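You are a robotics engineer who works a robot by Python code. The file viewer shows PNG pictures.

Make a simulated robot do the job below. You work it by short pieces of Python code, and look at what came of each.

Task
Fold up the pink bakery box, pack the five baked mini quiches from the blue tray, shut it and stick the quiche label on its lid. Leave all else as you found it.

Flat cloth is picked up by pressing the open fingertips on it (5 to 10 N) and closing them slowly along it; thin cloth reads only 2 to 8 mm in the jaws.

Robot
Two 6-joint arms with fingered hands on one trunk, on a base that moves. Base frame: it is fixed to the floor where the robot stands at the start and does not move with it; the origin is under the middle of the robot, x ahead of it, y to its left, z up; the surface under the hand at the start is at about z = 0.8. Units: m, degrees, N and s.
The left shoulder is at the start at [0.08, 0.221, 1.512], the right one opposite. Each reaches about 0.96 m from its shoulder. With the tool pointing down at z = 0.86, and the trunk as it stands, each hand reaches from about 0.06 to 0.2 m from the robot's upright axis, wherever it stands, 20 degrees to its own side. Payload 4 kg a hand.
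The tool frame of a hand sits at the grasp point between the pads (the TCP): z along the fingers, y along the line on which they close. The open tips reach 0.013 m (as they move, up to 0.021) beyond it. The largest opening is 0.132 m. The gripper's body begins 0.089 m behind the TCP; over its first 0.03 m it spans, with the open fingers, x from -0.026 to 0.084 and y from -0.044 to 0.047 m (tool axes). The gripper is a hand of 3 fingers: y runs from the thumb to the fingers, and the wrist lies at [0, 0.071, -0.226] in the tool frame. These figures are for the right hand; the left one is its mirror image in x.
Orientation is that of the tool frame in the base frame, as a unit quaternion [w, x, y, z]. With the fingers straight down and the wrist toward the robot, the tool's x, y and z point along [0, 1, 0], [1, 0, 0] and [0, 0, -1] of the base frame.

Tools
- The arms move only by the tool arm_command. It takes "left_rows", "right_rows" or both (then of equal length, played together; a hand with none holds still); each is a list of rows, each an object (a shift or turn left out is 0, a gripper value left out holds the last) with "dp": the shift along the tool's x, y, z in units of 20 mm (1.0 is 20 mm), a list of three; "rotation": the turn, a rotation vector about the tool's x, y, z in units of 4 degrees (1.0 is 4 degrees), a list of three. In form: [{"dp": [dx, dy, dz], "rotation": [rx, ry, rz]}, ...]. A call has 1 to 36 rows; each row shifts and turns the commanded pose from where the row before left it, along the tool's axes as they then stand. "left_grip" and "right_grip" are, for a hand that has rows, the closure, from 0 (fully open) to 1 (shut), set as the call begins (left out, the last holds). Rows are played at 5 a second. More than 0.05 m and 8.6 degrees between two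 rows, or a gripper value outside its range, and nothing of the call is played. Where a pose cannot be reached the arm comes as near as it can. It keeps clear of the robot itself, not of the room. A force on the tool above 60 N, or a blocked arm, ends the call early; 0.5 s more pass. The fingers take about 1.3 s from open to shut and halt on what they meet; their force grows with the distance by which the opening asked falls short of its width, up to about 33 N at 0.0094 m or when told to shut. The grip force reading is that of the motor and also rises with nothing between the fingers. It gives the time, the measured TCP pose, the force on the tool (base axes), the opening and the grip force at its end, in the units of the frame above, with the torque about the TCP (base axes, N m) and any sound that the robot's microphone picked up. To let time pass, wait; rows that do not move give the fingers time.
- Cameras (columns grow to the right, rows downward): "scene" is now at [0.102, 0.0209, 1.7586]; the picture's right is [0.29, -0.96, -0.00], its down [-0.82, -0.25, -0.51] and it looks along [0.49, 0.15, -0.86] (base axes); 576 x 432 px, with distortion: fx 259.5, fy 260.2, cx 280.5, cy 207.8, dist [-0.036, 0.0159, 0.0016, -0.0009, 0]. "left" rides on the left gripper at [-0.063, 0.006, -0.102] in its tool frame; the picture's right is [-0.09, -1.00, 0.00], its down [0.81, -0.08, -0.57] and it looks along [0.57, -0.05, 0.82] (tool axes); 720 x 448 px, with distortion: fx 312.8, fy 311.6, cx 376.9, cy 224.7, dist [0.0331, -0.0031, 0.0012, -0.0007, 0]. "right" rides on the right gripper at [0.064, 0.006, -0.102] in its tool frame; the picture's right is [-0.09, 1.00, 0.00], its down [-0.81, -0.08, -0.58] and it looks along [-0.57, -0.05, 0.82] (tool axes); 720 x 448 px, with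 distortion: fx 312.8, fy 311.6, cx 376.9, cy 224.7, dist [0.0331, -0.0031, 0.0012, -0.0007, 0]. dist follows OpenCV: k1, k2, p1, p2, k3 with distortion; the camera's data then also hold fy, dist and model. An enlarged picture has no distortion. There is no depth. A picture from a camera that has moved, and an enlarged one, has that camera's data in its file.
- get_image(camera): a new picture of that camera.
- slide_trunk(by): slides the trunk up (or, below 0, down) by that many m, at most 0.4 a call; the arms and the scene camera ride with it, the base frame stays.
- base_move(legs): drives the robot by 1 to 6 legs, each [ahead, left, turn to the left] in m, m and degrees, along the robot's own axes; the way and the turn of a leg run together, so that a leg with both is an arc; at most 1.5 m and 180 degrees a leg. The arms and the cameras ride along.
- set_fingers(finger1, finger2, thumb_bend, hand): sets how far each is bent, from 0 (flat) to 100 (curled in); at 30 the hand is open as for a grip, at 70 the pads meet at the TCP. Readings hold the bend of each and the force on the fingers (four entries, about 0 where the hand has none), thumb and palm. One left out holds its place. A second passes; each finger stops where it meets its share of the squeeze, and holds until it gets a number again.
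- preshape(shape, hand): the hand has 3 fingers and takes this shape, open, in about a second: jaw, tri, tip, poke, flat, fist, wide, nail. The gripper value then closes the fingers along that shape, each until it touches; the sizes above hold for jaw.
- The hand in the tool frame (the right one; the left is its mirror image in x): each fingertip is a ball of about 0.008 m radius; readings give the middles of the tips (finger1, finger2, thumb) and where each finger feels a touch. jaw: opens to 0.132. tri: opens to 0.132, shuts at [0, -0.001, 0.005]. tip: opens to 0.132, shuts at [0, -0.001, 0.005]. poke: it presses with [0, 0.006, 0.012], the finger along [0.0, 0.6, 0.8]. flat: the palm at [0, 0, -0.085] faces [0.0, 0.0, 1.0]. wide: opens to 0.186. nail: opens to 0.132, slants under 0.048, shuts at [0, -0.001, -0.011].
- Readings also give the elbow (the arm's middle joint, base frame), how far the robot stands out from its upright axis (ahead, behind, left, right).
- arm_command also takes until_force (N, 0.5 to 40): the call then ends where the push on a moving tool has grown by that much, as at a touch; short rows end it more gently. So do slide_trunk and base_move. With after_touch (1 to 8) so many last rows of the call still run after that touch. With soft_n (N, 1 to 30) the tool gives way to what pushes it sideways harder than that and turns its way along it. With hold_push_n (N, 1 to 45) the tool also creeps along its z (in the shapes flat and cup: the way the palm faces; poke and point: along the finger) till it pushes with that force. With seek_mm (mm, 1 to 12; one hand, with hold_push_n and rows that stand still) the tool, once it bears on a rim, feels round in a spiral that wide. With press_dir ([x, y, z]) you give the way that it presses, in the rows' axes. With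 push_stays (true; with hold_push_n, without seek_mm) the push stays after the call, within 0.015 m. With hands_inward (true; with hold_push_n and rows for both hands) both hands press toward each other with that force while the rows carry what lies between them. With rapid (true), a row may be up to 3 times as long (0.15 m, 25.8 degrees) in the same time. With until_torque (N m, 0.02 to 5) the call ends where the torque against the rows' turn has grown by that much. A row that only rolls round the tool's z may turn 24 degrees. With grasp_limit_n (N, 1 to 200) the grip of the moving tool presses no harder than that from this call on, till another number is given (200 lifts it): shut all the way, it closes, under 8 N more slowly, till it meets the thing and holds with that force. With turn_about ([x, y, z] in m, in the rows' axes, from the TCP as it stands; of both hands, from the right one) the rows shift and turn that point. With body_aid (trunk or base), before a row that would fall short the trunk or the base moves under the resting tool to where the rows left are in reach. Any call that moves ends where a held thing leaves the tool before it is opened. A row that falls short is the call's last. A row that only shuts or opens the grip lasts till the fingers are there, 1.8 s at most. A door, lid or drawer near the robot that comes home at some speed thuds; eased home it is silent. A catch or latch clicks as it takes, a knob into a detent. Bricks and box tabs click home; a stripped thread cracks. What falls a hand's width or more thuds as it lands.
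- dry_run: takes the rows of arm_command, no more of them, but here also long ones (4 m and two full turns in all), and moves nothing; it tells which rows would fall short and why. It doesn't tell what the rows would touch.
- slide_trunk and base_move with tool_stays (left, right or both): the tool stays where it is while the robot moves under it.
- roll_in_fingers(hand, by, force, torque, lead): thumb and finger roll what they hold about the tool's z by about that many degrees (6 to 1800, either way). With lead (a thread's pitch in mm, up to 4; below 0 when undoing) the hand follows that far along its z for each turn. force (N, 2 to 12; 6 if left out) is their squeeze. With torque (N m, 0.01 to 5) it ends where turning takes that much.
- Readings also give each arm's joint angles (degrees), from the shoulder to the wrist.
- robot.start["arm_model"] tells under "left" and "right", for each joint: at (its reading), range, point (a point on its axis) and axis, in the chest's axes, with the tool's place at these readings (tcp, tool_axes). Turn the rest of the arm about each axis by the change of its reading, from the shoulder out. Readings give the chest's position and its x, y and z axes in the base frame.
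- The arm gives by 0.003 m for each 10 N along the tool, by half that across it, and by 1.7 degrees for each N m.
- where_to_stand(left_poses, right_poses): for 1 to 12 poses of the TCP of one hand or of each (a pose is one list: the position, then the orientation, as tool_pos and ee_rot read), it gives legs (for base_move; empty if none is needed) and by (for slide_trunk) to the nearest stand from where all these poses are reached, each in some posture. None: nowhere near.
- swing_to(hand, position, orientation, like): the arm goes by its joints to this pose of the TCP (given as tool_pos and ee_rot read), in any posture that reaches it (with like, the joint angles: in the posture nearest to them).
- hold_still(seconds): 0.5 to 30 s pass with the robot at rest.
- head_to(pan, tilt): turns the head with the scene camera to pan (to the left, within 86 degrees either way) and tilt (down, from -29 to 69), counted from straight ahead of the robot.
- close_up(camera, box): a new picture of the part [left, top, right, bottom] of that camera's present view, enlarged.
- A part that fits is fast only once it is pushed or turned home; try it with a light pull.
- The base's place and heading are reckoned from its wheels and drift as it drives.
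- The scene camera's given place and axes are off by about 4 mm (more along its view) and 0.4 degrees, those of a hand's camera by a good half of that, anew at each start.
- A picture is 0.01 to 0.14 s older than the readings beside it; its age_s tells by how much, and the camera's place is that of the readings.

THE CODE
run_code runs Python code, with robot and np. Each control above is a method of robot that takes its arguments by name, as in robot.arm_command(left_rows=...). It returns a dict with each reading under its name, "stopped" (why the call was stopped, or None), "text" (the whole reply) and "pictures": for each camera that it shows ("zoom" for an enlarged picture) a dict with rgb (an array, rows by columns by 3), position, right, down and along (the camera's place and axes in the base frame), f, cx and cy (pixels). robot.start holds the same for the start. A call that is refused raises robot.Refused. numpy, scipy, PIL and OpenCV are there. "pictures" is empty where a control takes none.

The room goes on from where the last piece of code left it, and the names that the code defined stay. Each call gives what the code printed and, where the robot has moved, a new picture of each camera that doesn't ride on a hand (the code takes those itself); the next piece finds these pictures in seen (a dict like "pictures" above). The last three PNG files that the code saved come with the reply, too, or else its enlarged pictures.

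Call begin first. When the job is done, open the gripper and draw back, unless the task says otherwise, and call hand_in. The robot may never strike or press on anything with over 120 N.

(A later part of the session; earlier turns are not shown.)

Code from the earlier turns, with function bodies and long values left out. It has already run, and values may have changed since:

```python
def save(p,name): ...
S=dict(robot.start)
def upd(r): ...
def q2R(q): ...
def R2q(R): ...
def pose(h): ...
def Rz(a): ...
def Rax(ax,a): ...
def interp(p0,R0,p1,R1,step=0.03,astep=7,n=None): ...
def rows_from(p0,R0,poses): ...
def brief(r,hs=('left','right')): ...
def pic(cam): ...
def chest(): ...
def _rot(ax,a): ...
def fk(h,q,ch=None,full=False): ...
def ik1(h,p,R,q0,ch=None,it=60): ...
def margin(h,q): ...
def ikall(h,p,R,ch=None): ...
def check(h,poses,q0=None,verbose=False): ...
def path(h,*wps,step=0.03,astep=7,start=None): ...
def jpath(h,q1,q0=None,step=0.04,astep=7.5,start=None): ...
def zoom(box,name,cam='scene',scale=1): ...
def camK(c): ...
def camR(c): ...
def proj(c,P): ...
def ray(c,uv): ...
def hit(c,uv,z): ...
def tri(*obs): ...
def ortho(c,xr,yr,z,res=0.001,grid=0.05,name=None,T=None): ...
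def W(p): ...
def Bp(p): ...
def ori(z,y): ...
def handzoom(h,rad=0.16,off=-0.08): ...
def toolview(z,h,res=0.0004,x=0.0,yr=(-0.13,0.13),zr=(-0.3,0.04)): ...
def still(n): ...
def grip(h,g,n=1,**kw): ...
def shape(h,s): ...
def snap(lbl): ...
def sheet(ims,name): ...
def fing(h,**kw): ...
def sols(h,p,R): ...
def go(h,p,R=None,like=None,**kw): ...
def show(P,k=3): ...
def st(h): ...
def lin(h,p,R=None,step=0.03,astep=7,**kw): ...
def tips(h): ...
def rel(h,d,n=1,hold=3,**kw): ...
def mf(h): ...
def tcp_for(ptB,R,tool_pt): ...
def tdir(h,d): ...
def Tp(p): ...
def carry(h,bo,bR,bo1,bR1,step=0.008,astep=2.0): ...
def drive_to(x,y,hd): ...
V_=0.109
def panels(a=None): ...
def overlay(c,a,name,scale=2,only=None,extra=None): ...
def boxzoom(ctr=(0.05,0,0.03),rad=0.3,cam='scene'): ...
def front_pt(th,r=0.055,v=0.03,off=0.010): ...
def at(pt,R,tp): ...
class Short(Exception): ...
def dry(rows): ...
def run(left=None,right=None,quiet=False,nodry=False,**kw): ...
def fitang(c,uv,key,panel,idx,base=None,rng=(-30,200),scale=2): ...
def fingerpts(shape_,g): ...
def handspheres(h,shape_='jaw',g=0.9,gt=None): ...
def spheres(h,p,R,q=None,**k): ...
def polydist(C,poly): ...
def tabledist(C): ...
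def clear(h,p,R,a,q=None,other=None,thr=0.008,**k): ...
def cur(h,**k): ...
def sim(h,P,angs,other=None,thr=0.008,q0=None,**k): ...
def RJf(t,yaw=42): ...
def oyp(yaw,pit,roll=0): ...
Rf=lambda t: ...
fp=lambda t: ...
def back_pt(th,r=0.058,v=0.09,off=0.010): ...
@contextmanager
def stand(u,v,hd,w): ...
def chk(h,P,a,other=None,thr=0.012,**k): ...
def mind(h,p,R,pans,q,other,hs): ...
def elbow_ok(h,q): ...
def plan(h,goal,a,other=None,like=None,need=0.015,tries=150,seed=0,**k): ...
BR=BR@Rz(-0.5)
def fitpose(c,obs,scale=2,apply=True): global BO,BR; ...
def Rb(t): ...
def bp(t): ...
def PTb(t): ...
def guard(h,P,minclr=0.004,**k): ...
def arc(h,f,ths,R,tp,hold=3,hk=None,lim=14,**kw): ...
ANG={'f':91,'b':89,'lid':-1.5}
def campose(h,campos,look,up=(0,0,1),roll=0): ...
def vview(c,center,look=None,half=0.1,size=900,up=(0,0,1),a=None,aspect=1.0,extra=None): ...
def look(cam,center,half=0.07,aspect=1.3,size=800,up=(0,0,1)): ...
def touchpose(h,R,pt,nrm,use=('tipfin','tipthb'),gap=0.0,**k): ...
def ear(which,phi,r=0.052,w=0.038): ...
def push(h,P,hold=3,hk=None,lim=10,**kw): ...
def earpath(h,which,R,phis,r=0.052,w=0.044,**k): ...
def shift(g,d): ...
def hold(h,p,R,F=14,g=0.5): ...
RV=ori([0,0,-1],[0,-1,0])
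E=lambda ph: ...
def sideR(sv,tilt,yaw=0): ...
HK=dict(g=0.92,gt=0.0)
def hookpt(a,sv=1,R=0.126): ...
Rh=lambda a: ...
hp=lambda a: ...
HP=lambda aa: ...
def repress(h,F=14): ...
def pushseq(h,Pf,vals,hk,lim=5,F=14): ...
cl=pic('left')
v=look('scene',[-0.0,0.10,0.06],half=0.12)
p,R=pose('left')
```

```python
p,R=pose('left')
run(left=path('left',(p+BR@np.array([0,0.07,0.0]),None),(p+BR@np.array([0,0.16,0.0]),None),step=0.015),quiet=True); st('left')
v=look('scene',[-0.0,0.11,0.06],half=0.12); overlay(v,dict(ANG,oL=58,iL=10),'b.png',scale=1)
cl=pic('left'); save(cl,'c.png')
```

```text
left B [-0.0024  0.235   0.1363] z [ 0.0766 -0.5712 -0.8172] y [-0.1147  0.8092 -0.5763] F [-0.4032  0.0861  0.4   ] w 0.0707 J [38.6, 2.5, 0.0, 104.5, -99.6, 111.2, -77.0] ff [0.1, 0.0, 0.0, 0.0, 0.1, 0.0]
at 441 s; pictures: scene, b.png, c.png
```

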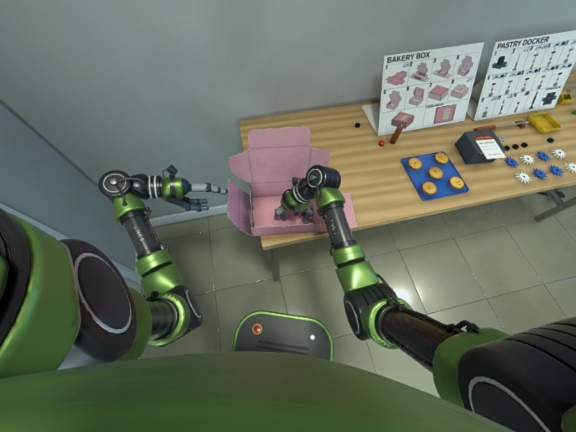

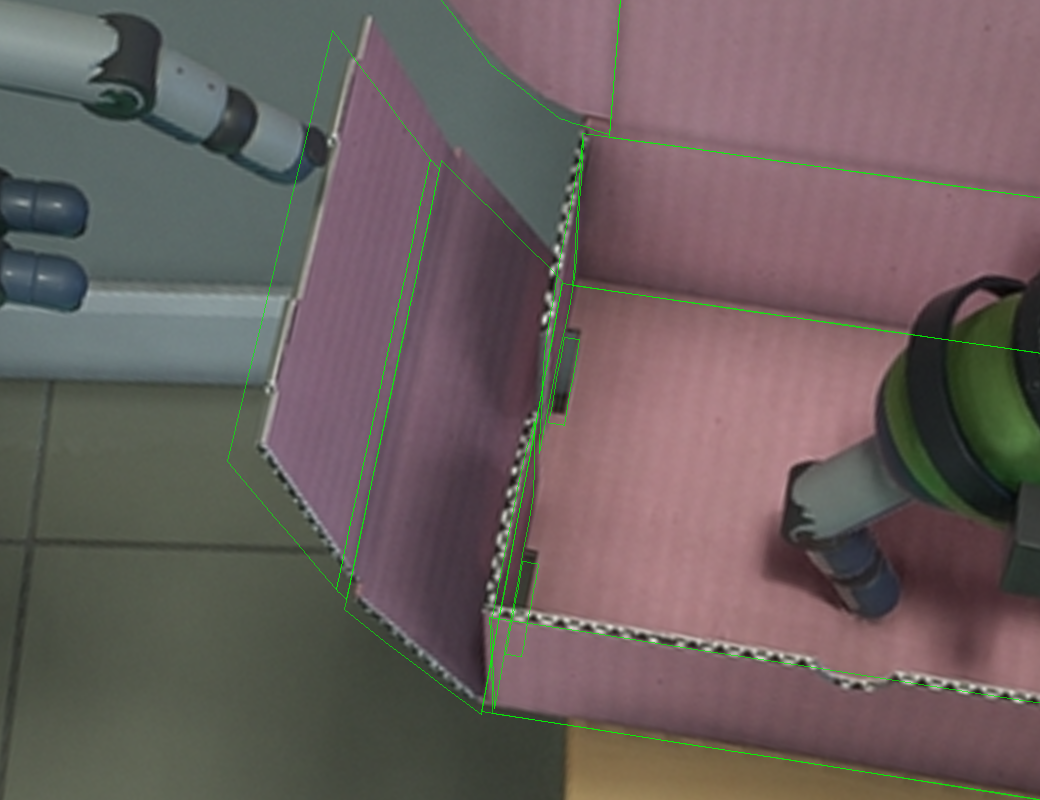

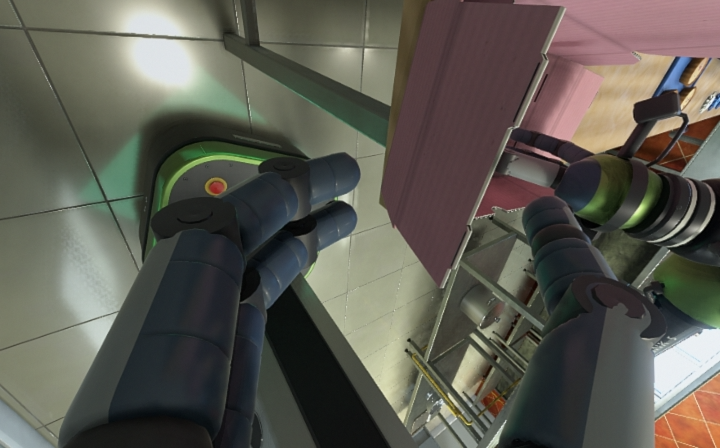

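```python
ANG.update(oL=62,iL=15)
rel('right',[0,0,0.012],n=2,hold=0); lin('right',[-0.022,-0.064,0.028],RV); hold('right',[-0.022,-0.064],RV,F=12)
shape('left','jaw'); grip('left',0.565)
def rollpose(i,sv=1,u=-0.008,r=0.054,yaw=0):
    t=np.radians(i); hv=V_-0.006*np.sin(t/2); hw=0.075+0.006*np.cos(t/2)
    th=np.array([hv-r*np.sin(t)+0.0098*np.cos(t),hw+r*np.cos(t)+0.0098*np.sin(t)])
    if i<100:
        tilt=np.interp(i,[0,45,70,90,100],[32,26,20,15.5,13.5]); hh=0.0372
    else:
        fg=np.array([0.1192,th[1]-np.interp(i,[100,120,135,150],[0.017,0.009,0.003,0])]); d=fg-th
        hh=np.linalg.norm(d)/2; tilt=np.degrees(np.arctan2(-d[1],d[0]))
    g=1-(hh-0.0085)/0.066; R=sideR(sv,tilt,yaw)
    return at([u,sv*th[0],th[1]],R,[0,-hh,0.004]),float(np.clip(g,0,1))
R32=sideR(1,32,10); TB_=np.array([0,-0.0372,0.004])
pre=[at([-0.008,0.185,0.122],R32,TB_),at([-0.008,0.16,0.127],R32,TB_),at([-0.008,0.135,0.133],sideR(1,32,5),TB_)]
q=sim('left',pre,[ANG,dict(ANG,oL=66),dict(ANG,oL=76)],cur('right',g=0.6),thr=0.008,g=0.565)
for i in (15,45,70,90,100,120,135,150,165,180):
    g_,gg=rollpose(i); print('i',i,'g',round(gg,2),end=' '); q=sim('left',[g_],dict(ANG,oL=90,iL=i),cur('right',g=0.6),thr=0.008,q0=q,g=gg)
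```

```text
right B [-0.0207 -0.0648  0.0169] z [ 0.  0. -1.] y [ 0.0045 -1.      0.    ] F [-2.9017 -0.0002 12.3   ] w 0.0534 J [-18.3, 12.0, 0.0, 86.4, -140.1, 92.8, -80.4] ff [7.2, 0.0, 0.0, 0.0, 5.5, 0.0]
0 [-0.0138  0.2182  0.1057] [  36   -1  105 -105  107  -80]  
1 [-0.0138  0.1932  0.1107] [  32   -3  107 -105  103  -79]  tipthb/iL:2 thb2/iL:2
2 [-0.0109  0.1685  0.1167] [  28   -1  106 -105  104  -78]  tipthb/iL:-0 thb2/iL:1
i 15 g 0.57 0 [-0.008   0.1379  0.1205] [  22    1  106 -107  104  -77]  tipthb/iL:1 thb2/iL:3
i 45 g 0.57 0 [-0.008   0.1106  0.1129] [  16    0  107 -112  100  -75]  tipthb/iL:1 thb2/iL:5
i 70 g 0.57 0 [-0.008   0.0945  0.0986] [  11    0  108 -119   98  -73]  tipthb/iL:1 thb2/iL:6
i 90 g 0.57 0 [-0.008   0.0877  0.083 ] [   8    0  107 -124   96  -73]  tipthb/iL:1 tipfin/oL:3 tipfin/sL:5 thb2/iL:7 fin2/oL:7 fin2/sL:7 tipfin/efL:8
i 100 g 0.59 0 [-0.008   0.0853  0.0745] [   6    0  106 -126   95  -73]  tipfin/oL:-0 tipthb/iL:1 fin2/oL:4 tipfin/efL:4 tipfin/ebL:7 thb2/iL:7 tipfin/sL:7 fin2/sL:7 fin2/efL:8
i 120 g 0.62 0 [-0.008   0.0862  0.059 ] [   3    1  105 -133   94  -72]  tipfin/oL:-0 tipthb/iL:1 fin2/oL:3 tipfin/efL:4 tipfin/ebL:6 thb2/iL:6 fin2/efL:7
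i 135 g 0.67 0 [-0.008   0.089   0.0485] [   1    1  104 -138   94  -71]  tipfin/oL:-0 tipthb/iL:0 fin2/oL:3 tipfin/efL:4 tipfin/ebL:5 thb2/iL:6 fin2/efL:7
i 150 g 0.74 0 [-0.008   0.0935  0.0387] [   0    1  103 -141   93  -71]  tipfin/oL:-1 tipthb/iL:-0 fin2/oL:3 tipfin/efL:3 tipfin/ebL:4 thb2/iL:5 fin2/efL:7 fin2/ebL:7
i 165 g 0.83 0 [-0.008   0.0994  0.0302] [   1    1  102 -141   93  -73]  tipfin/oL:-1 tipthb/iL:-1 fin2/oL:3 tipfin/efL:3 tipfin/ebL:3 thb2/iL:3 fin2/efL:7 fin2/ebL:7
i 180 g 0.93 0 [-0.008   0.1062  0.025 ] [   2    0  102 -141   92  -74]  tipthb/iL:-2 tipfin/oL:-2 tipthb/efL:-0 thb2/iL:1 tipfin/efL:2 fin2/oL:2 tipfin/ebL:3 thb2/efL:3 tipthb/oL:4 tipfin/iL:4
at 450 s; pictures: scene
```

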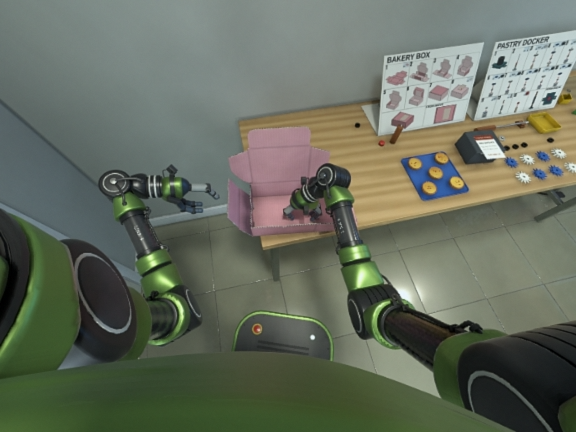

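```python
GK=dict(g=0.565)
run(left=path('left',shift(pre[0],[0,0.012,0.005]),pre[0],step=0.015),quiet=True)
P=path('left',pre[1],pre[2],step=0.01); push('left',P,hk=GK,lim=5)
push('left',[rollpose(i)[0] for i in np.linspace(15,50,8)],hk=GK,lim=6)
push('left',[rollpose(i)[0] for i in np.linspace(55,85,7)],hk=GK,lim=6)
v=look('scene',[-0.0,0.08,0.06],half=0.11); overlay(v,dict(ANG,oL=90,iL=85),'a.png',scale=1)
cl=pic('left'); save(cl,'b.png'); cr=pic('right'); save(cr,'c.png')
```

```text
push F [-0.0142  0.4098 -0.5   ] ff [0.0, 0.1, 0.0, 0.1, 0.4, 0.0] [None, None, [0.0015, -0.0452, 0.0089]] | other F [-3.2 -0.1 12.6]
push F [0.5957 1.5815 1.17  ] ff [0.0, 0.0, 0.0, 0.1, 2.1, 0.0] [None, None, [0.0033, -0.0415, 0.0141]] | other F [-2.2 -0.1 12.8]
push F [-0.2547  0.7116  1.75  ] ff [0.0, 0.0, 0.0, 0.1, 1.8, 0.0] [None, None, [0.0005, -0.042, 0.0139]] | other F [-2.3  0.4 12.7]
at 460 s; pictures: scene, a.png, b.png, c.png
```

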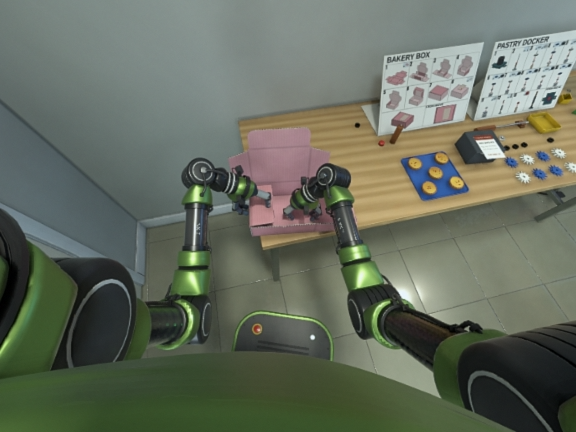

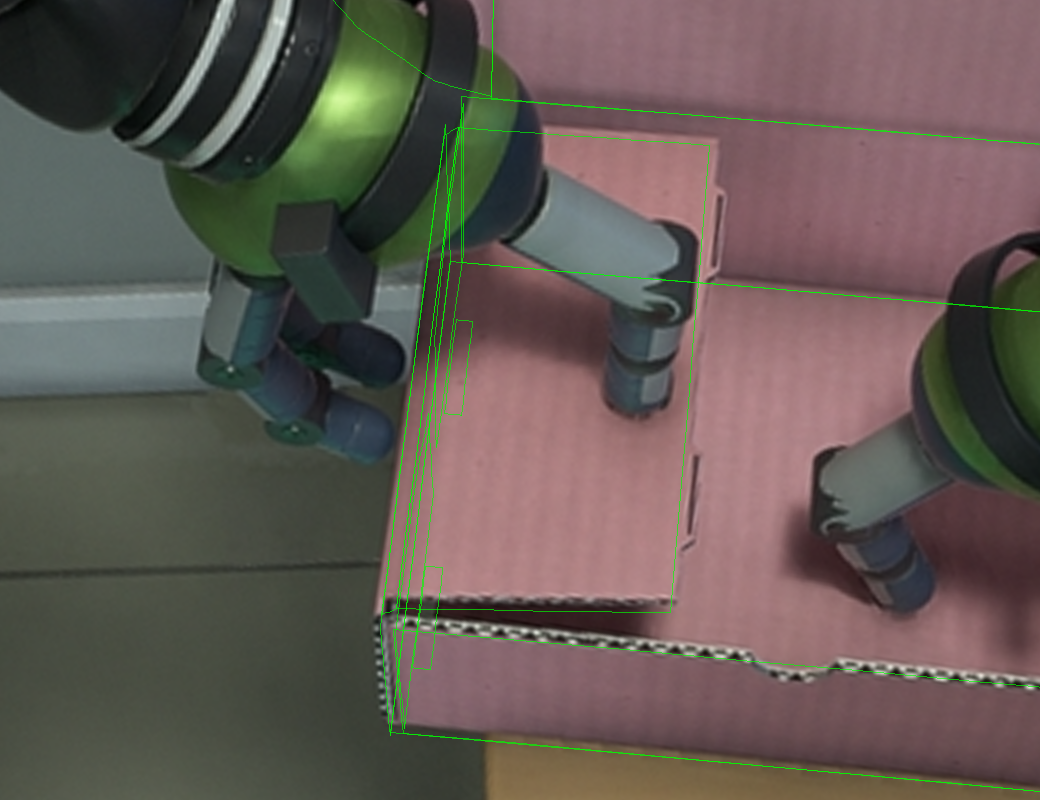

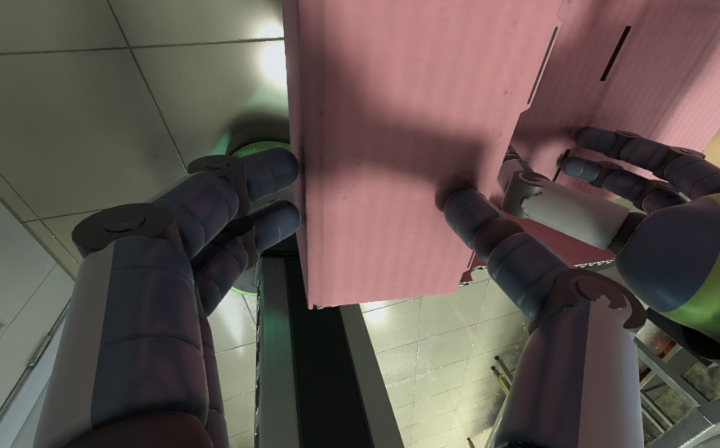

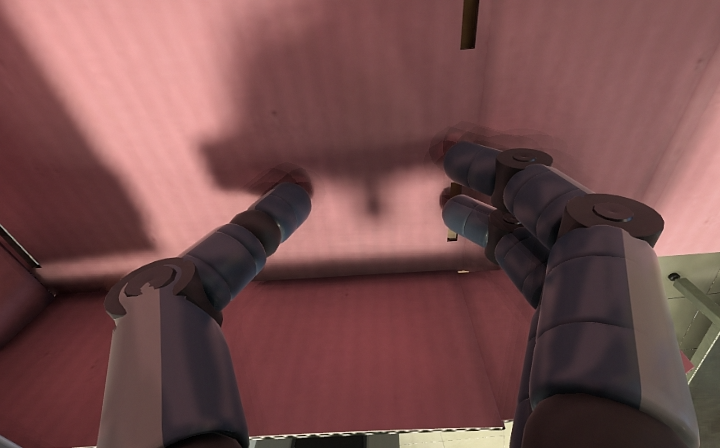

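```python
def rollto(h,i0,i1,g=None,sv=1,r=0.051,lim=9,**k):
    P=[rollpose(i,sv=sv,r=r,**k)[0] for i in np.linspace(i0,i1,max(2,int(abs(i1-i0)/4)+1))[1:]]
    gg=rollpose(i1,sv=sv,r=r,**k)[1] if g is None else g
    kw={h+'_grip':gg} if g!=-1 else {}
    rr=push(h,P,hk=dict(g=0.7),lim=lim,**kw); print('  i',i1,'g',round(gg,2),'w',S[h+'_width'],'gf',S[h+'_grip_force'],tips(h)[[0,2]].round(4).tolist())
    return rr
rollto('left',85,100,g=-1)
rollto('left',100,118)
rollto('left',118,135)
v=look('scene',[-0.0,0.08,0.06],half=0.11); overlay(v,dict(ANG,oL=90,iL=135),'a.png',scale=1)
cl=pic('left'); save(cl,'b.png')
```

```text
push F [0.5693 0.3198 2.22  ] ff [0.1, 0.0, 0.0, 0.0, 1.9, 0.0] [None, None, [-0.0008, -0.0376, 0.0129]] | other F [-1.9  0.4 12.8]
  i 100 g -1 w 0.0565 gf 0.0 [[0.0043, 0.121, 0.0597], [-0.0081, 0.0499, 0.0787]]
push F [0.441  1.7162 1.5   ] ff [0.8, 1.0, 0.1, 0.0, 1.8, 0.0] [[-0.0109, 0.0222, 0.0062], [0.0122, 0.0224, 0.0064], [-0.0002, -0.0229, 0.0099]] | other F [-0.1  0.3  2.9]
Traceback (most recent call last):
  File "code92", line 9, in <module>
    rollto('left',100,118)
    ~~~~~~^^^^^^^^^^^^^^^^
  File "code92", line 6, in rollto
    rr=push(h,P,hk=dict(g=0.7),lim=lim,**kw); print('  i',i1,'g',round(gg,2),'w',S[h+'_width'],'gf',S[h+'_grip_force'],tips(h)[[0,2]].round(4).tolist())
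  File "code70", line 8, in push
    if r['stopped']: raise Short(r['stopped'])
                     ^^^^^^^^^^^^^^^^^^^^^^^^^
Short: stopped in row 5 (left hand): the force on the tool changed by as much as was asked; the commanded pose now lies on the row's line, as far along as the tool got
at 463 s; pictures: scene
```

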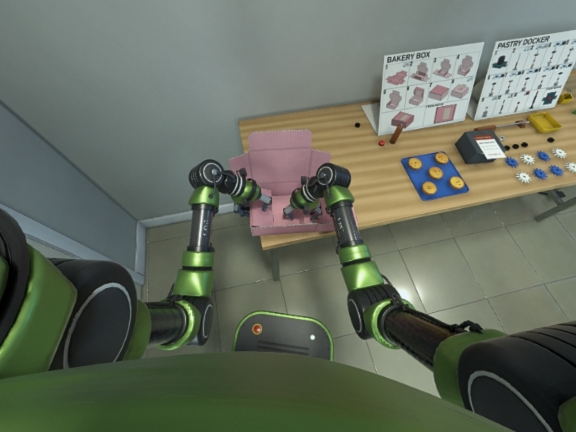

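```python
st('left'); st('right'); print(S['left_fingertips'],S['left_grip_force'],tips('left'), rollpose(118,r=0.051)[1])
v=look('scene',[-0.0,0.08,0.06],half=0.11); overlay(v,dict(ANG,oL=90,iL=115),'a.png',scale=1)
cl=pic('left'); save(cl,'b.png')
```

```text
left B [-0.0077  0.089   0.0682] z [ 0.0032 -0.1851 -0.9827] y [-0.0001  0.9827 -0.1851] F [0.441  1.7162 1.5   ] w 0.0426 J [5.1, -0.1, 0.0, 107.2, -129.8, 94.9, -72.3] ff [0.8, 1.0, 0.1, 0.0, 1.8, 0.0]
right B [-0.0196 -0.066   0.0177] z [ 0.0001 -0.004  -1.    ] y [ 0.0025 -1.      0.004 ] F [-0.1103  0.2964  2.9   ] w 0.0542 J [-18.4, 12.1, 0.0, 86.7, -140.4, 93.0, -80.2] ff [3.0, 0.1, 0.0, 0.0, 0.0, 0.0]
[[-0.0125, 0.0291, 0.0052], [0.0124, 0.03, 0.0051], [0.0, -0.0274, 0.0026]] 3.6 [[ 0.0048  0.1166  0.0577]
 [-0.0201  0.1175  0.0576]
 [-0.0077  0.0615  0.0707]] 0.6309919749883914
at 463 s; pictures: a.png, b.png
```

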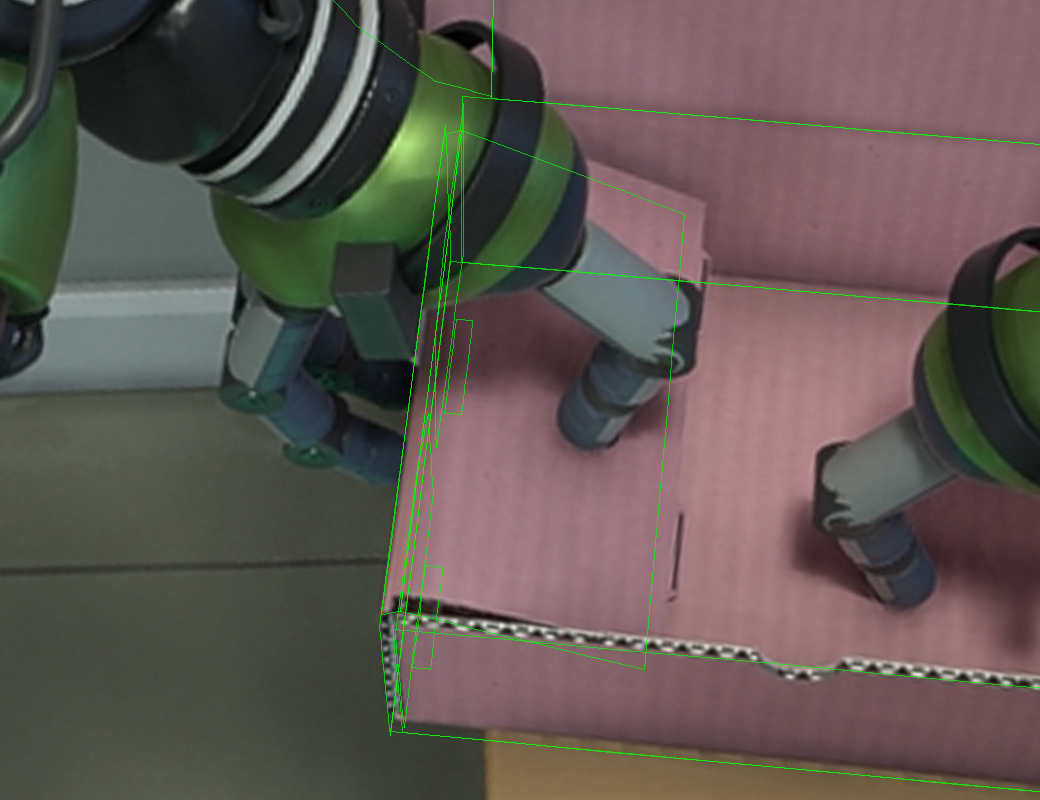

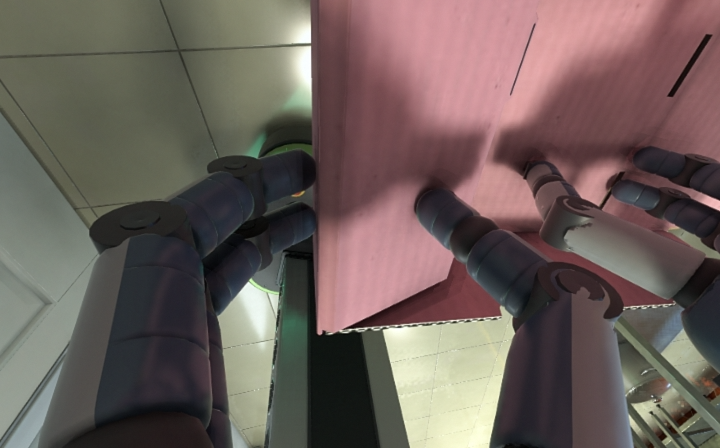

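```python
repress('right',12)
RL0=sideR(1,0)
P=path('left',(W([-0.008,0.0895,0.056]),sideR(1,5)),(W([-0.008,0.0895,0.044]),sideR(1,2)),step=0.003,astep=2)
push('left',P,hk=dict(g=0.7),lim=9); st('left'); print(tips('left'),S['left_grip_force'])
v=look('scene',[-0.0,0.08,0.06],half=0.11); overlay(v,dict(ANG,oL=90,iL=140),'a.png',scale=1)
cl=pic('left'); save(cl,'b.png')
```

```text
right B [-0.0191 -0.0656  0.0169] z [ 0.0081 -0.0078 -0.9999] y [ 0.0025 -1.      0.0079] F [-0.4857 -3.3187 12.9   ] w 0.0489 J [-18.4, 12.0, 0.0, 86.4, -140.7, 92.5, -80.5] ff [7.8, 0.1, 0.0, 0.0, 5.1, 0.0]
push F [-0.7678 -0.3667  3.58  ] ff [0.6, 0.4, 0.0, 0.1, 3.1, 0.1] [[-0.0109, 0.0225, 0.0053], [0.012, 0.022, 0.0045], [-0.0002, -0.0245, 0.0077]] | other F [ 0.1 -2.8 13.2]
left B [-0.0081  0.0891  0.0449] z [ 0.0026 -0.0379 -0.9993] y [ 0.0015  0.9993 -0.0379] F [-0.9925 -0.2344  3.5   ] w 0.0437 J [0.3, 0.6, 0.0, 104.7, -138.9, 93.2, -71.0] ff [0.6, 0.4, 0.0, 0.1, 3.1, 0.1]
[[ 0.0044  0.118   0.0386]
 [-0.0205  0.1189  0.0386]
 [-0.0078  0.0601  0.0427]] 0.7
at 467 s; pictures: scene, a.png, b.png
```

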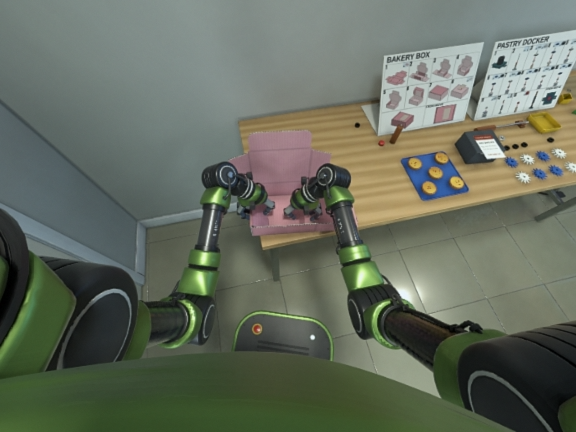

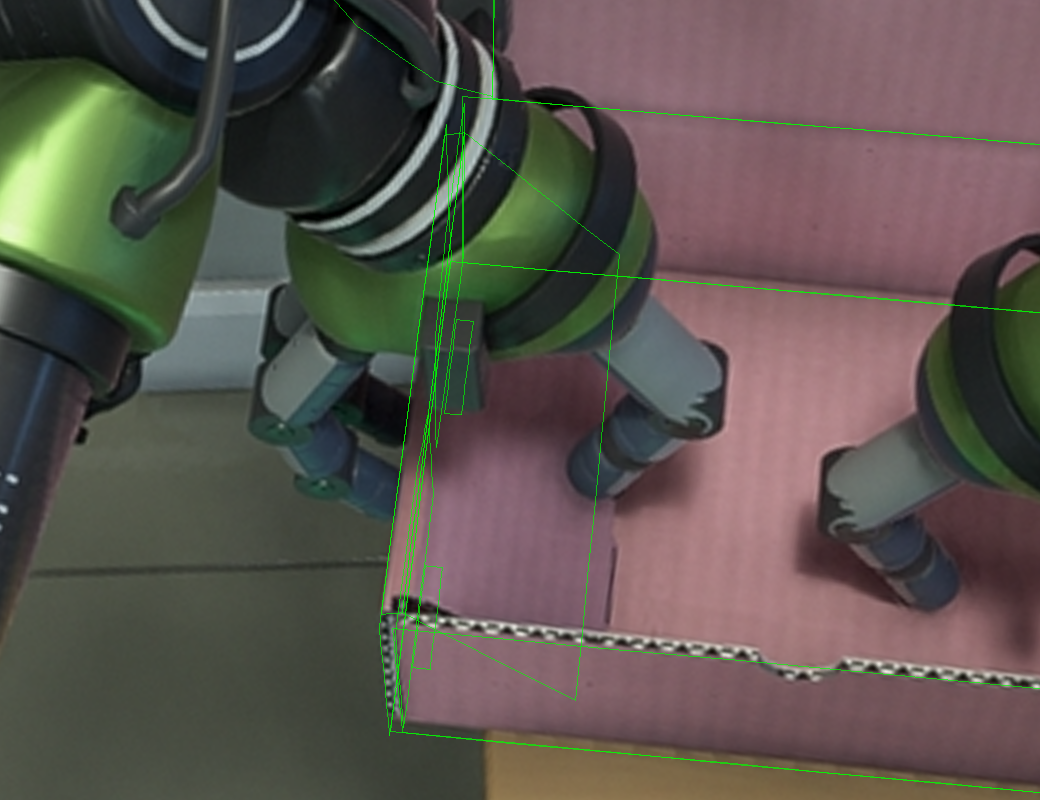

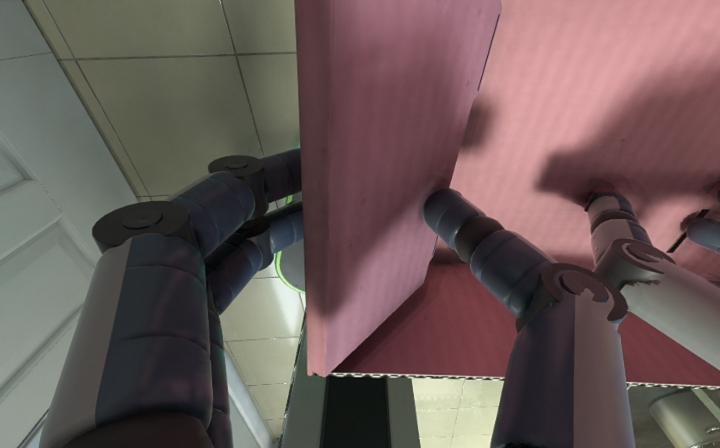

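```python
def pinchstep(h,sv,v,w,g,u=-0.008,R=None):
    R=sideR(sv,0) if R is None else R
    P=path(h,(W([u,sv*v,w]),R),step=0.003,astep=2); r=run(**{h:P},quiet=True,until_force=12)
    if r['stopped']: print(r['stopped'])
    r=upd(robot.arm_command(**{h+'_rows':still(4),h+'_grip':g}))
    extra=[l for l in r['text'].split('\n') if not l.startswith(('left_','right_','clock','trunk','robot x','stands','chest','head','left joints','right joints','stops so'))]
    o='right' if h=='left' else 'left'
    print('g',g,'w',S[h+'_width'],'gf',S[h+'_grip_force'],'F',mf(h),'ff',S[h+'_finger forces'],tips(h)[[0,2]].round(4).tolist(),'oF',np.round(BR.T@np.array(S[o+'_wrist_force']),1),extra)
for v_,w_,g_ in ((0.093,0.040,0.72),(0.096,0.037,0.77),(0.0995,0.034,0.82)):
    pinchstep('left',1,v_,w_,g_)
v=look('scene',[-0.0,0.08,0.05],half=0.11); overlay(v,dict(ANG,oL=90,iL=165),'a.png',scale=1)
cl=pic('left'); save(cl,'b.png')
```

```text
stopped in row 3 (left hand): the held thing left the tool; the commanded pose is now the measured one
g 0.72 w 0.0302 gf 3.6 F [0.0096 0.8809 0.39  ] ff [2.2, 2.1, 0.0, 0.0, 1.9, 0.1] [[0.0042, 0.1125, 0.0365], [-0.0081, 0.0691, 0.0388]] oF [ 0.7 -2.2  2.7] []
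stopped in row 3 (left hand): the held thing left the tool; the commanded pose is now the measured one
g 0.77 w 0.0226 gf 1.7 F [-0.0748  0.1375  0.05  ] ff [0.5, 0.6, 0.0, 0.0, 1.4, 0.0] [[0.0031, 0.1136, 0.0328], [-0.0088, 0.0752, 0.0349]] oF [1.6 0.2 0.1] []
g 0.82 w 0.0233 gf 0.0 F [ 0.1586 -0.825   1.15  ] ff [0.3, 0.3, 0.1, 0.1, 1.1, 0.1] [[0.0045, 0.1205, 0.0298], [-0.0068, 0.0787, 0.0304]] oF [-0.1  0.1 -0.4] []
at 477 s; pictures: scene, a.png, b.png
```

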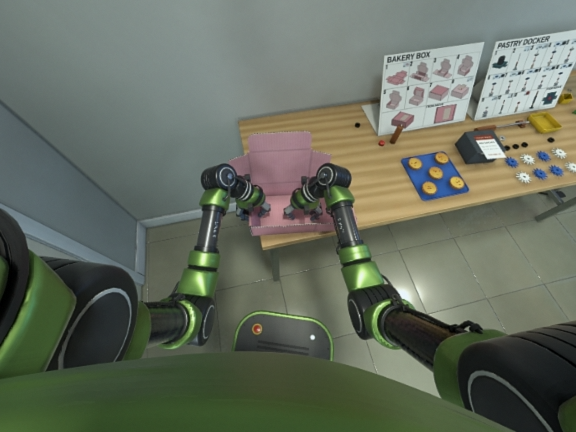

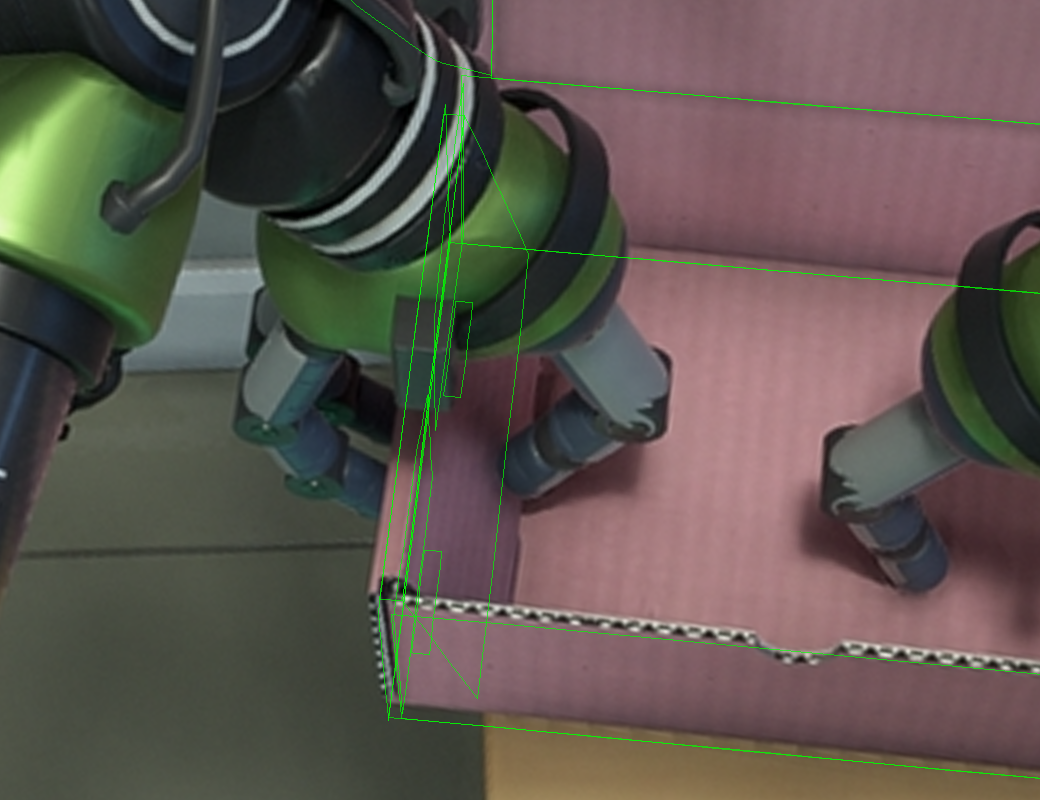

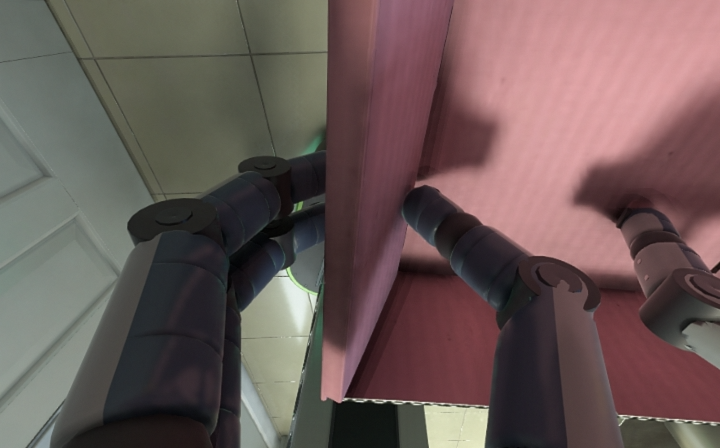

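```python
for v_,w_,g_ in ((0.102,0.031,0.87),(0.104,0.029,0.92),(0.1055,0.029,0.98)):
    pinchstep('left',1,v_,w_,g_)
print(S['text'])
v=look('scene',[-0.0,0.08,0.05],half=0.11); overlay(v,dict(ANG,oL=90,iL=180),'a.png',scale=1)
cl=pic('left'); save(cl,'b.png')
```

```text
g 0.87 w 0.0132 gf 0.9 F [0.0713 0.5428 0.35  ] ff [0.2, 0.2, 0.1, 0.0, 0.1, 0.0] [[0.0038, 0.1144, 0.0252], [-0.0077, 0.0871, 0.0273]] oF [-0.4  0.1  1.2] []
stopped in row 1 (left hand): the held thing left the tool; the commanded pose is now the measured one
g 0.92 w 0.0114 gf 7.0 F [-0.0038  0.1099  0.05  ] ff [2.3, 2.4, 0.1, 0.0, 4.6, 0.1] [[0.0041, 0.1119, 0.0265], [-0.0078, 0.0898, 0.0277]] oF [-1.  -0.3  0.3] []
stopped in row 2 (left hand): the held thing left the tool; the commanded pose is now the measured one
g 0.98 w 0.0075 gf 16.7 F [-0.0131  0.0896  0.09  ] ff [8.1, 7.8, 0.1, 0.0, 15.8, 0.0] [[0.0038, 0.1156, 0.0249], [-0.0092, 0.0957, 0.0268]] oF [-0.5 -0.4  2.7] []
clock: 485.7
left_tool_pos: [0.51, 0.8228, 0.83]
left_ee_rot: [-0.001, 0.018, 1.0, 0.002]
left_wrist_force: [0.0, -0.1, 0.0]
left_mean force: [-0.01, 0.09, 0.09]
left_torque: [0.03, 0.03, 0.03]
left_width: 0.0075
left_grip_force: 16.7
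left_shape: jaw
left_bend: [69.0, 69.0, 68.0]
left_finger forces: [8.1, 7.8, 0.1, 0.0, 15.8, 0.0]
left_fingertips: [[-0.0124, 0.0092, 0.0051], [0.0123, 0.0094, 0.0049], [0.0005, -0.0107, 0.0032]]
left_touch: [[-0.0108, 0.0044, 0.0046], [0.0117, 0.0049, 0.0051], [-0.0001, -0.0052, 0.0021]]
left_joint angles: [1.5, -0.2, 0.0, 103.6, -141.0, 93.3, -73.0]
left_elbow: [0.1777, 0.9706, 1.0155]
right_tool_pos: [0.4933, 0.6489, 0.8169]
right_ee_rot: [0.003, 1.0, -0.018, 0.002]
right_wrist_force: [-0.5, -0.4, 2.7]
right_mean force: [-0.19, 0.07, 0.78]
right_torque: [0.08, 0.01, -0.01]
right_width: 0.0531
right_grip_force: 0.1
right_shape: jaw
right_bend: [54.0, 54.0, 54.0]
right_finger forces: [0.0, 0.0, 0.0, 0.0, 2.4, 0.0]
right_fingertips: [[0.0115, 0.0333, 0.0057], [-0.0118, 0.0341, 0.0048], [-0.0005, -0.0357, 0.0033]]
right_touch: [-, -, [-0.0024, -0.0384, 0.0141]]
right_joint angles: [-18.3, 12.0, 0.0, 86.8, -140.5, 92.9, -80.4]
right_elbow: [0.1471, 0.5576, 1.0291]
left joints allow a turn about the tool's z of: [30.0, -50.0]
trunk travel left (down, up): [-0.642, 0.198]
robot x, y, heading: [0.0079, 0.7823, -14.8]
stands out: [0.593, 0.29, 0.295, 0.311]
chest position: [0.0123, 0.7838, 1.3888]
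chest axes: [[0.968, -0.2509, -0.002], [0.2509, 0.968, -0.0003], [0.002, -0.0002, 1.0]]
head pan, tilt: [7.9, 62.0]
stops so far: 1, the hardest at 64 N
at 486 s; pictures: scene, a.png, b.png
```

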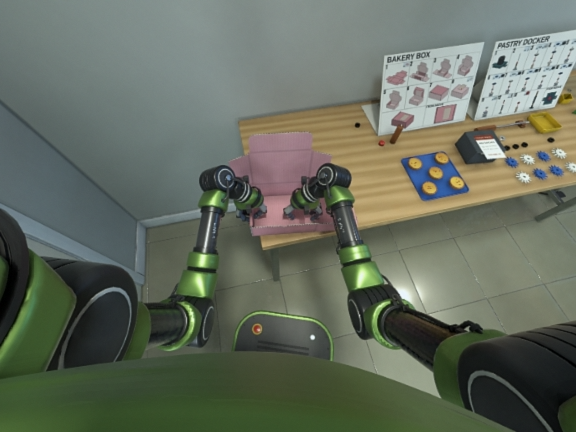

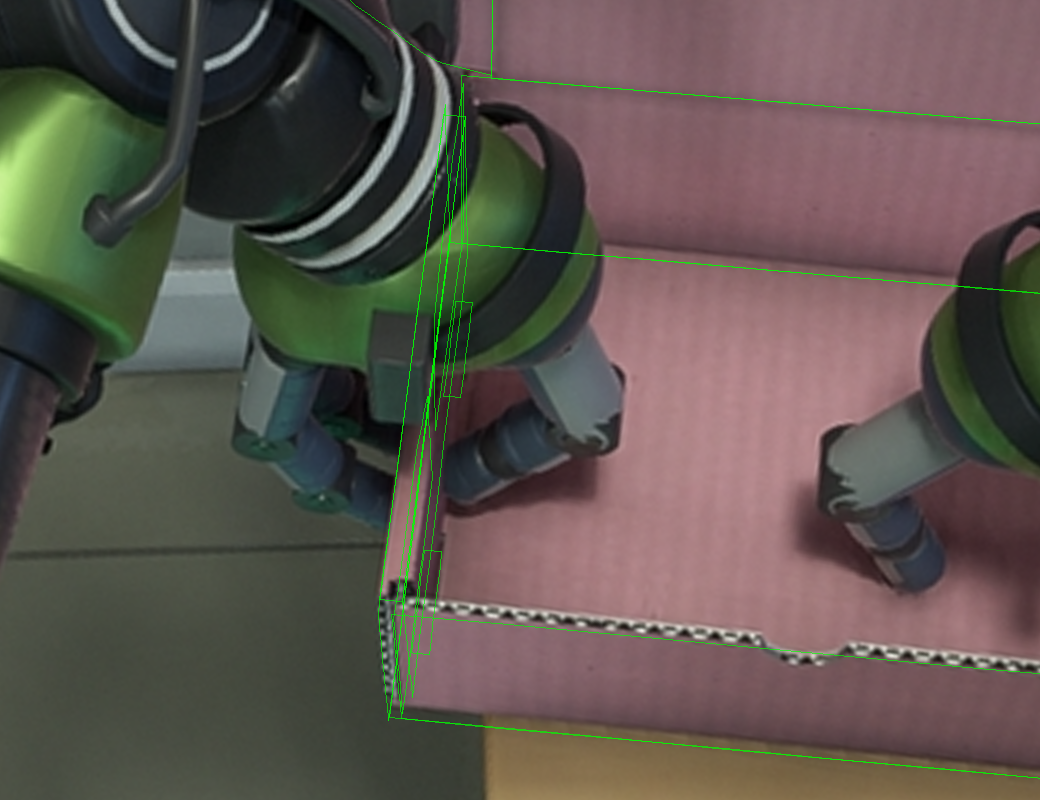

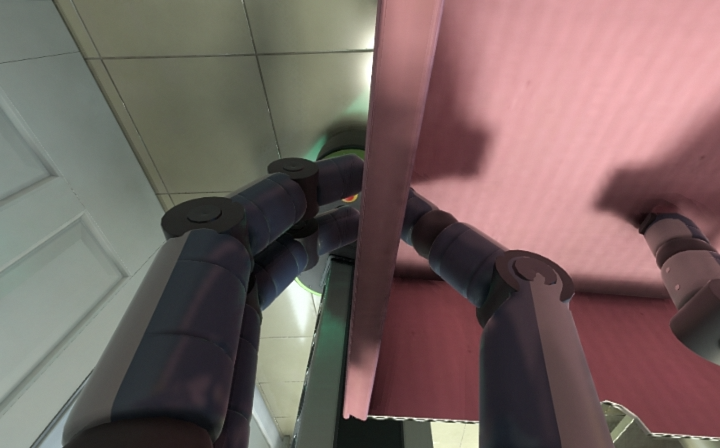

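```python
def extras(r): return [l for l in r['text'].split('\n') if not l.startswith(('left_','right_','clock','trunk','robot x','stands','chest','head','left joints','right joints','stops so'))]
v=look('scene',[-0.02,0.10,0.02],half=0.045); save(v,'a.png')
r=grip('left',1.0,n=4,grasp_limit_n=30); print(extras(r),r.keys(),S['left_width'],S['left_grip_force'],r.get('left_touch'))
v=look('scene',[-0.02,0.10,0.02],half=0.045); save(v,'b.png')
save(pic('right'),'c.png')
```

```text
[] dict_keys(['stopped', 'text', 'clock', 'left_tool_pos', 'left_ee_rot', 'left_wrist_force', 'left_mean force', 'left_torque', 'left_width', 'left_grip_force', 'left_shape', 'left_bend', 'left_finger forces', 'left_fingertips', 'left_touch', 'left_joint angles', 'left_elbow', 'right_tool_pos', 'right_ee_rot', 'right_wrist_force', 'right_mean force', 'right_torque', 'right_width', 'right_grip_force', 'right_shape', 'right_bend', 'right_finger forces', 'right_fingertips', 'right_touch', 'right_joint angles', 'right_elbow', "left joints allow a turn about the tool's z of", 'trunk travel left (down, up)', 'robot x, y, heading', 'stands out', 'chest position', 'chest axes', 'head pan, tilt', 'stops so far', 'pictures']) 0.0077 30.0 [[-0.0119, 0.0043, 0.0035], [0.0116, 0.0046, 0.0036], [-0.0008, -0.0052, 0.0026]]
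at 487 s; pictures: scene, a.png, b.png, c.png
```

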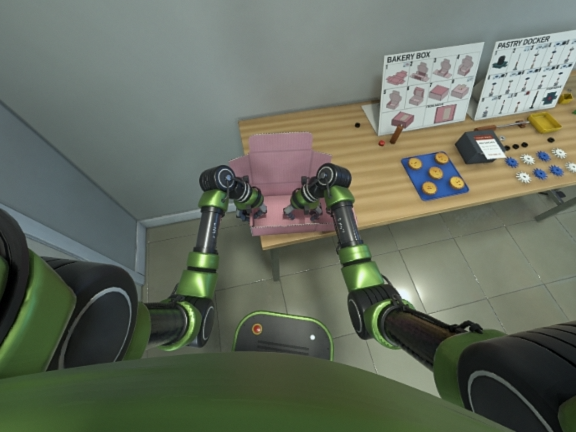

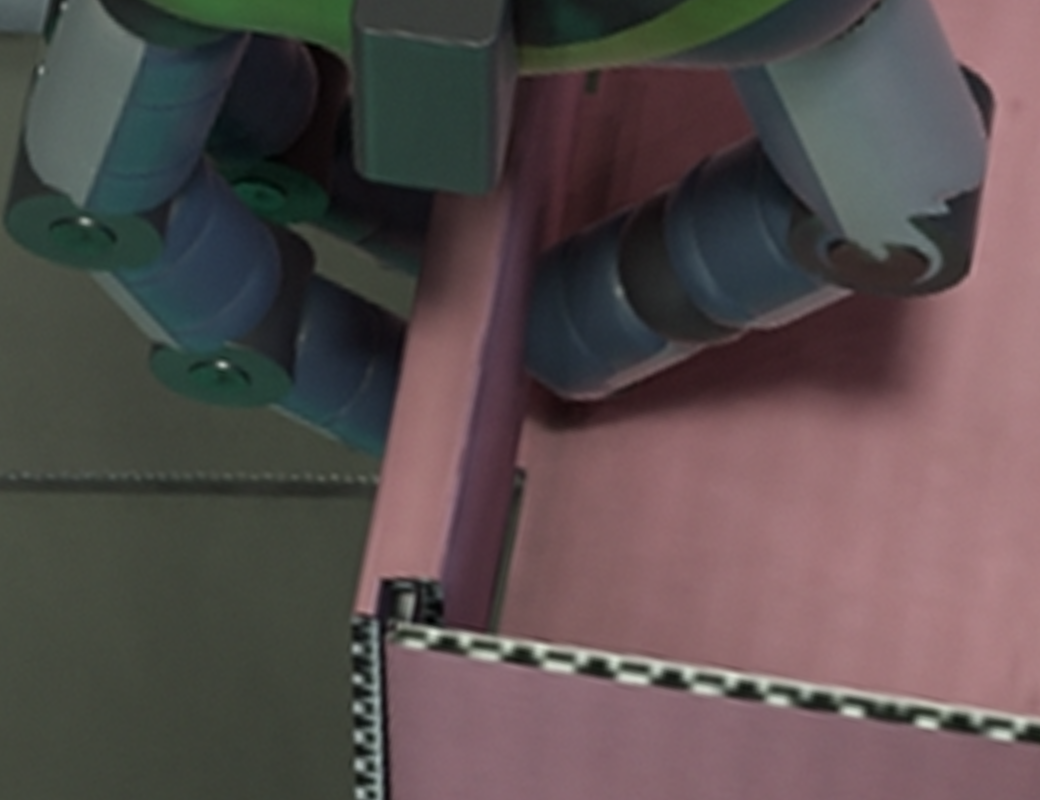

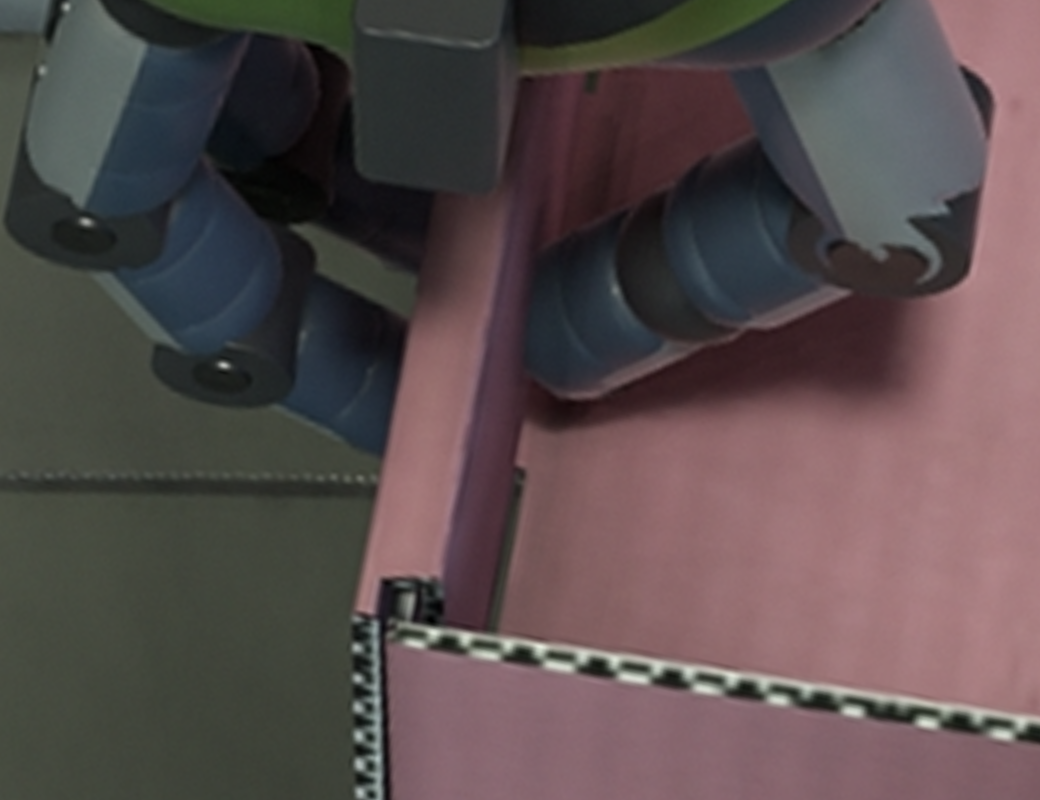

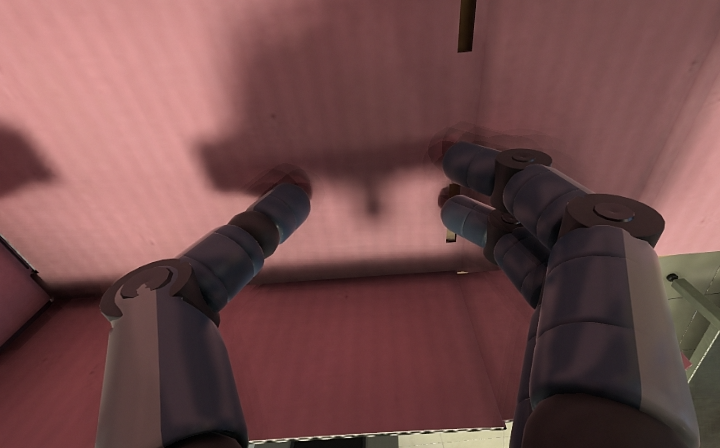

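```python
print([k for k in S if k not in r]); print({k:S[k] for k in S if 'sound' in k or 'heard' in k})
_upd=upd
LOG=[]
def upd(r):
    for k,v in r.items():
        if k!='pictures': S[k]=v
        if 'sound' in k or 'heard' in k or 'micro' in k: print('!! SOUND',k,v); LOG.append((r.get('clock'),k,v))
    for l in r.get('text','').split('\n'):
        if any(w in l for w in('click','thud','crack')): print('!!',l)
    return r
r=grip('left',0.8,n=5); print(S['left_width'],S['left_finger forces'],mf('left'))
v=look('scene',[-0.02,0.10,0.02],half=0.06); save(v,'a.png'); save(pic('left'),'b.png')
```

```text
['arm_model', 'right hand out of reach, approached as far as the arm can', "right joints allow a turn about the tool's z of", 'stopped in row 15 (right hand)', 'stopped in row 6 (right hand)', 'stopped in row 10 (left hand)', 'stopped in row 9 (left hand)', 'stopped in row 9 (right hand)', 'stopped in row 7 (right hand)', 'left hand out of reach, approached as far as the arm can', 'stopped in row 6 (left hand)', 'stopped in row 5 (left hand)', 'stopped in row 8 (right hand)', 'stopped in row 2 (left hand)', 'stopped in row 3 (left hand)', 'stopped in row 1 (left hand)']
{}
0.0265 [0.0, 0.0, 0.1, 0.1, 0.5, 0.0] [ 0.0734 -0.3877 -0.16  ]
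at 489 s; pictures: scene, a.png, b.png
```

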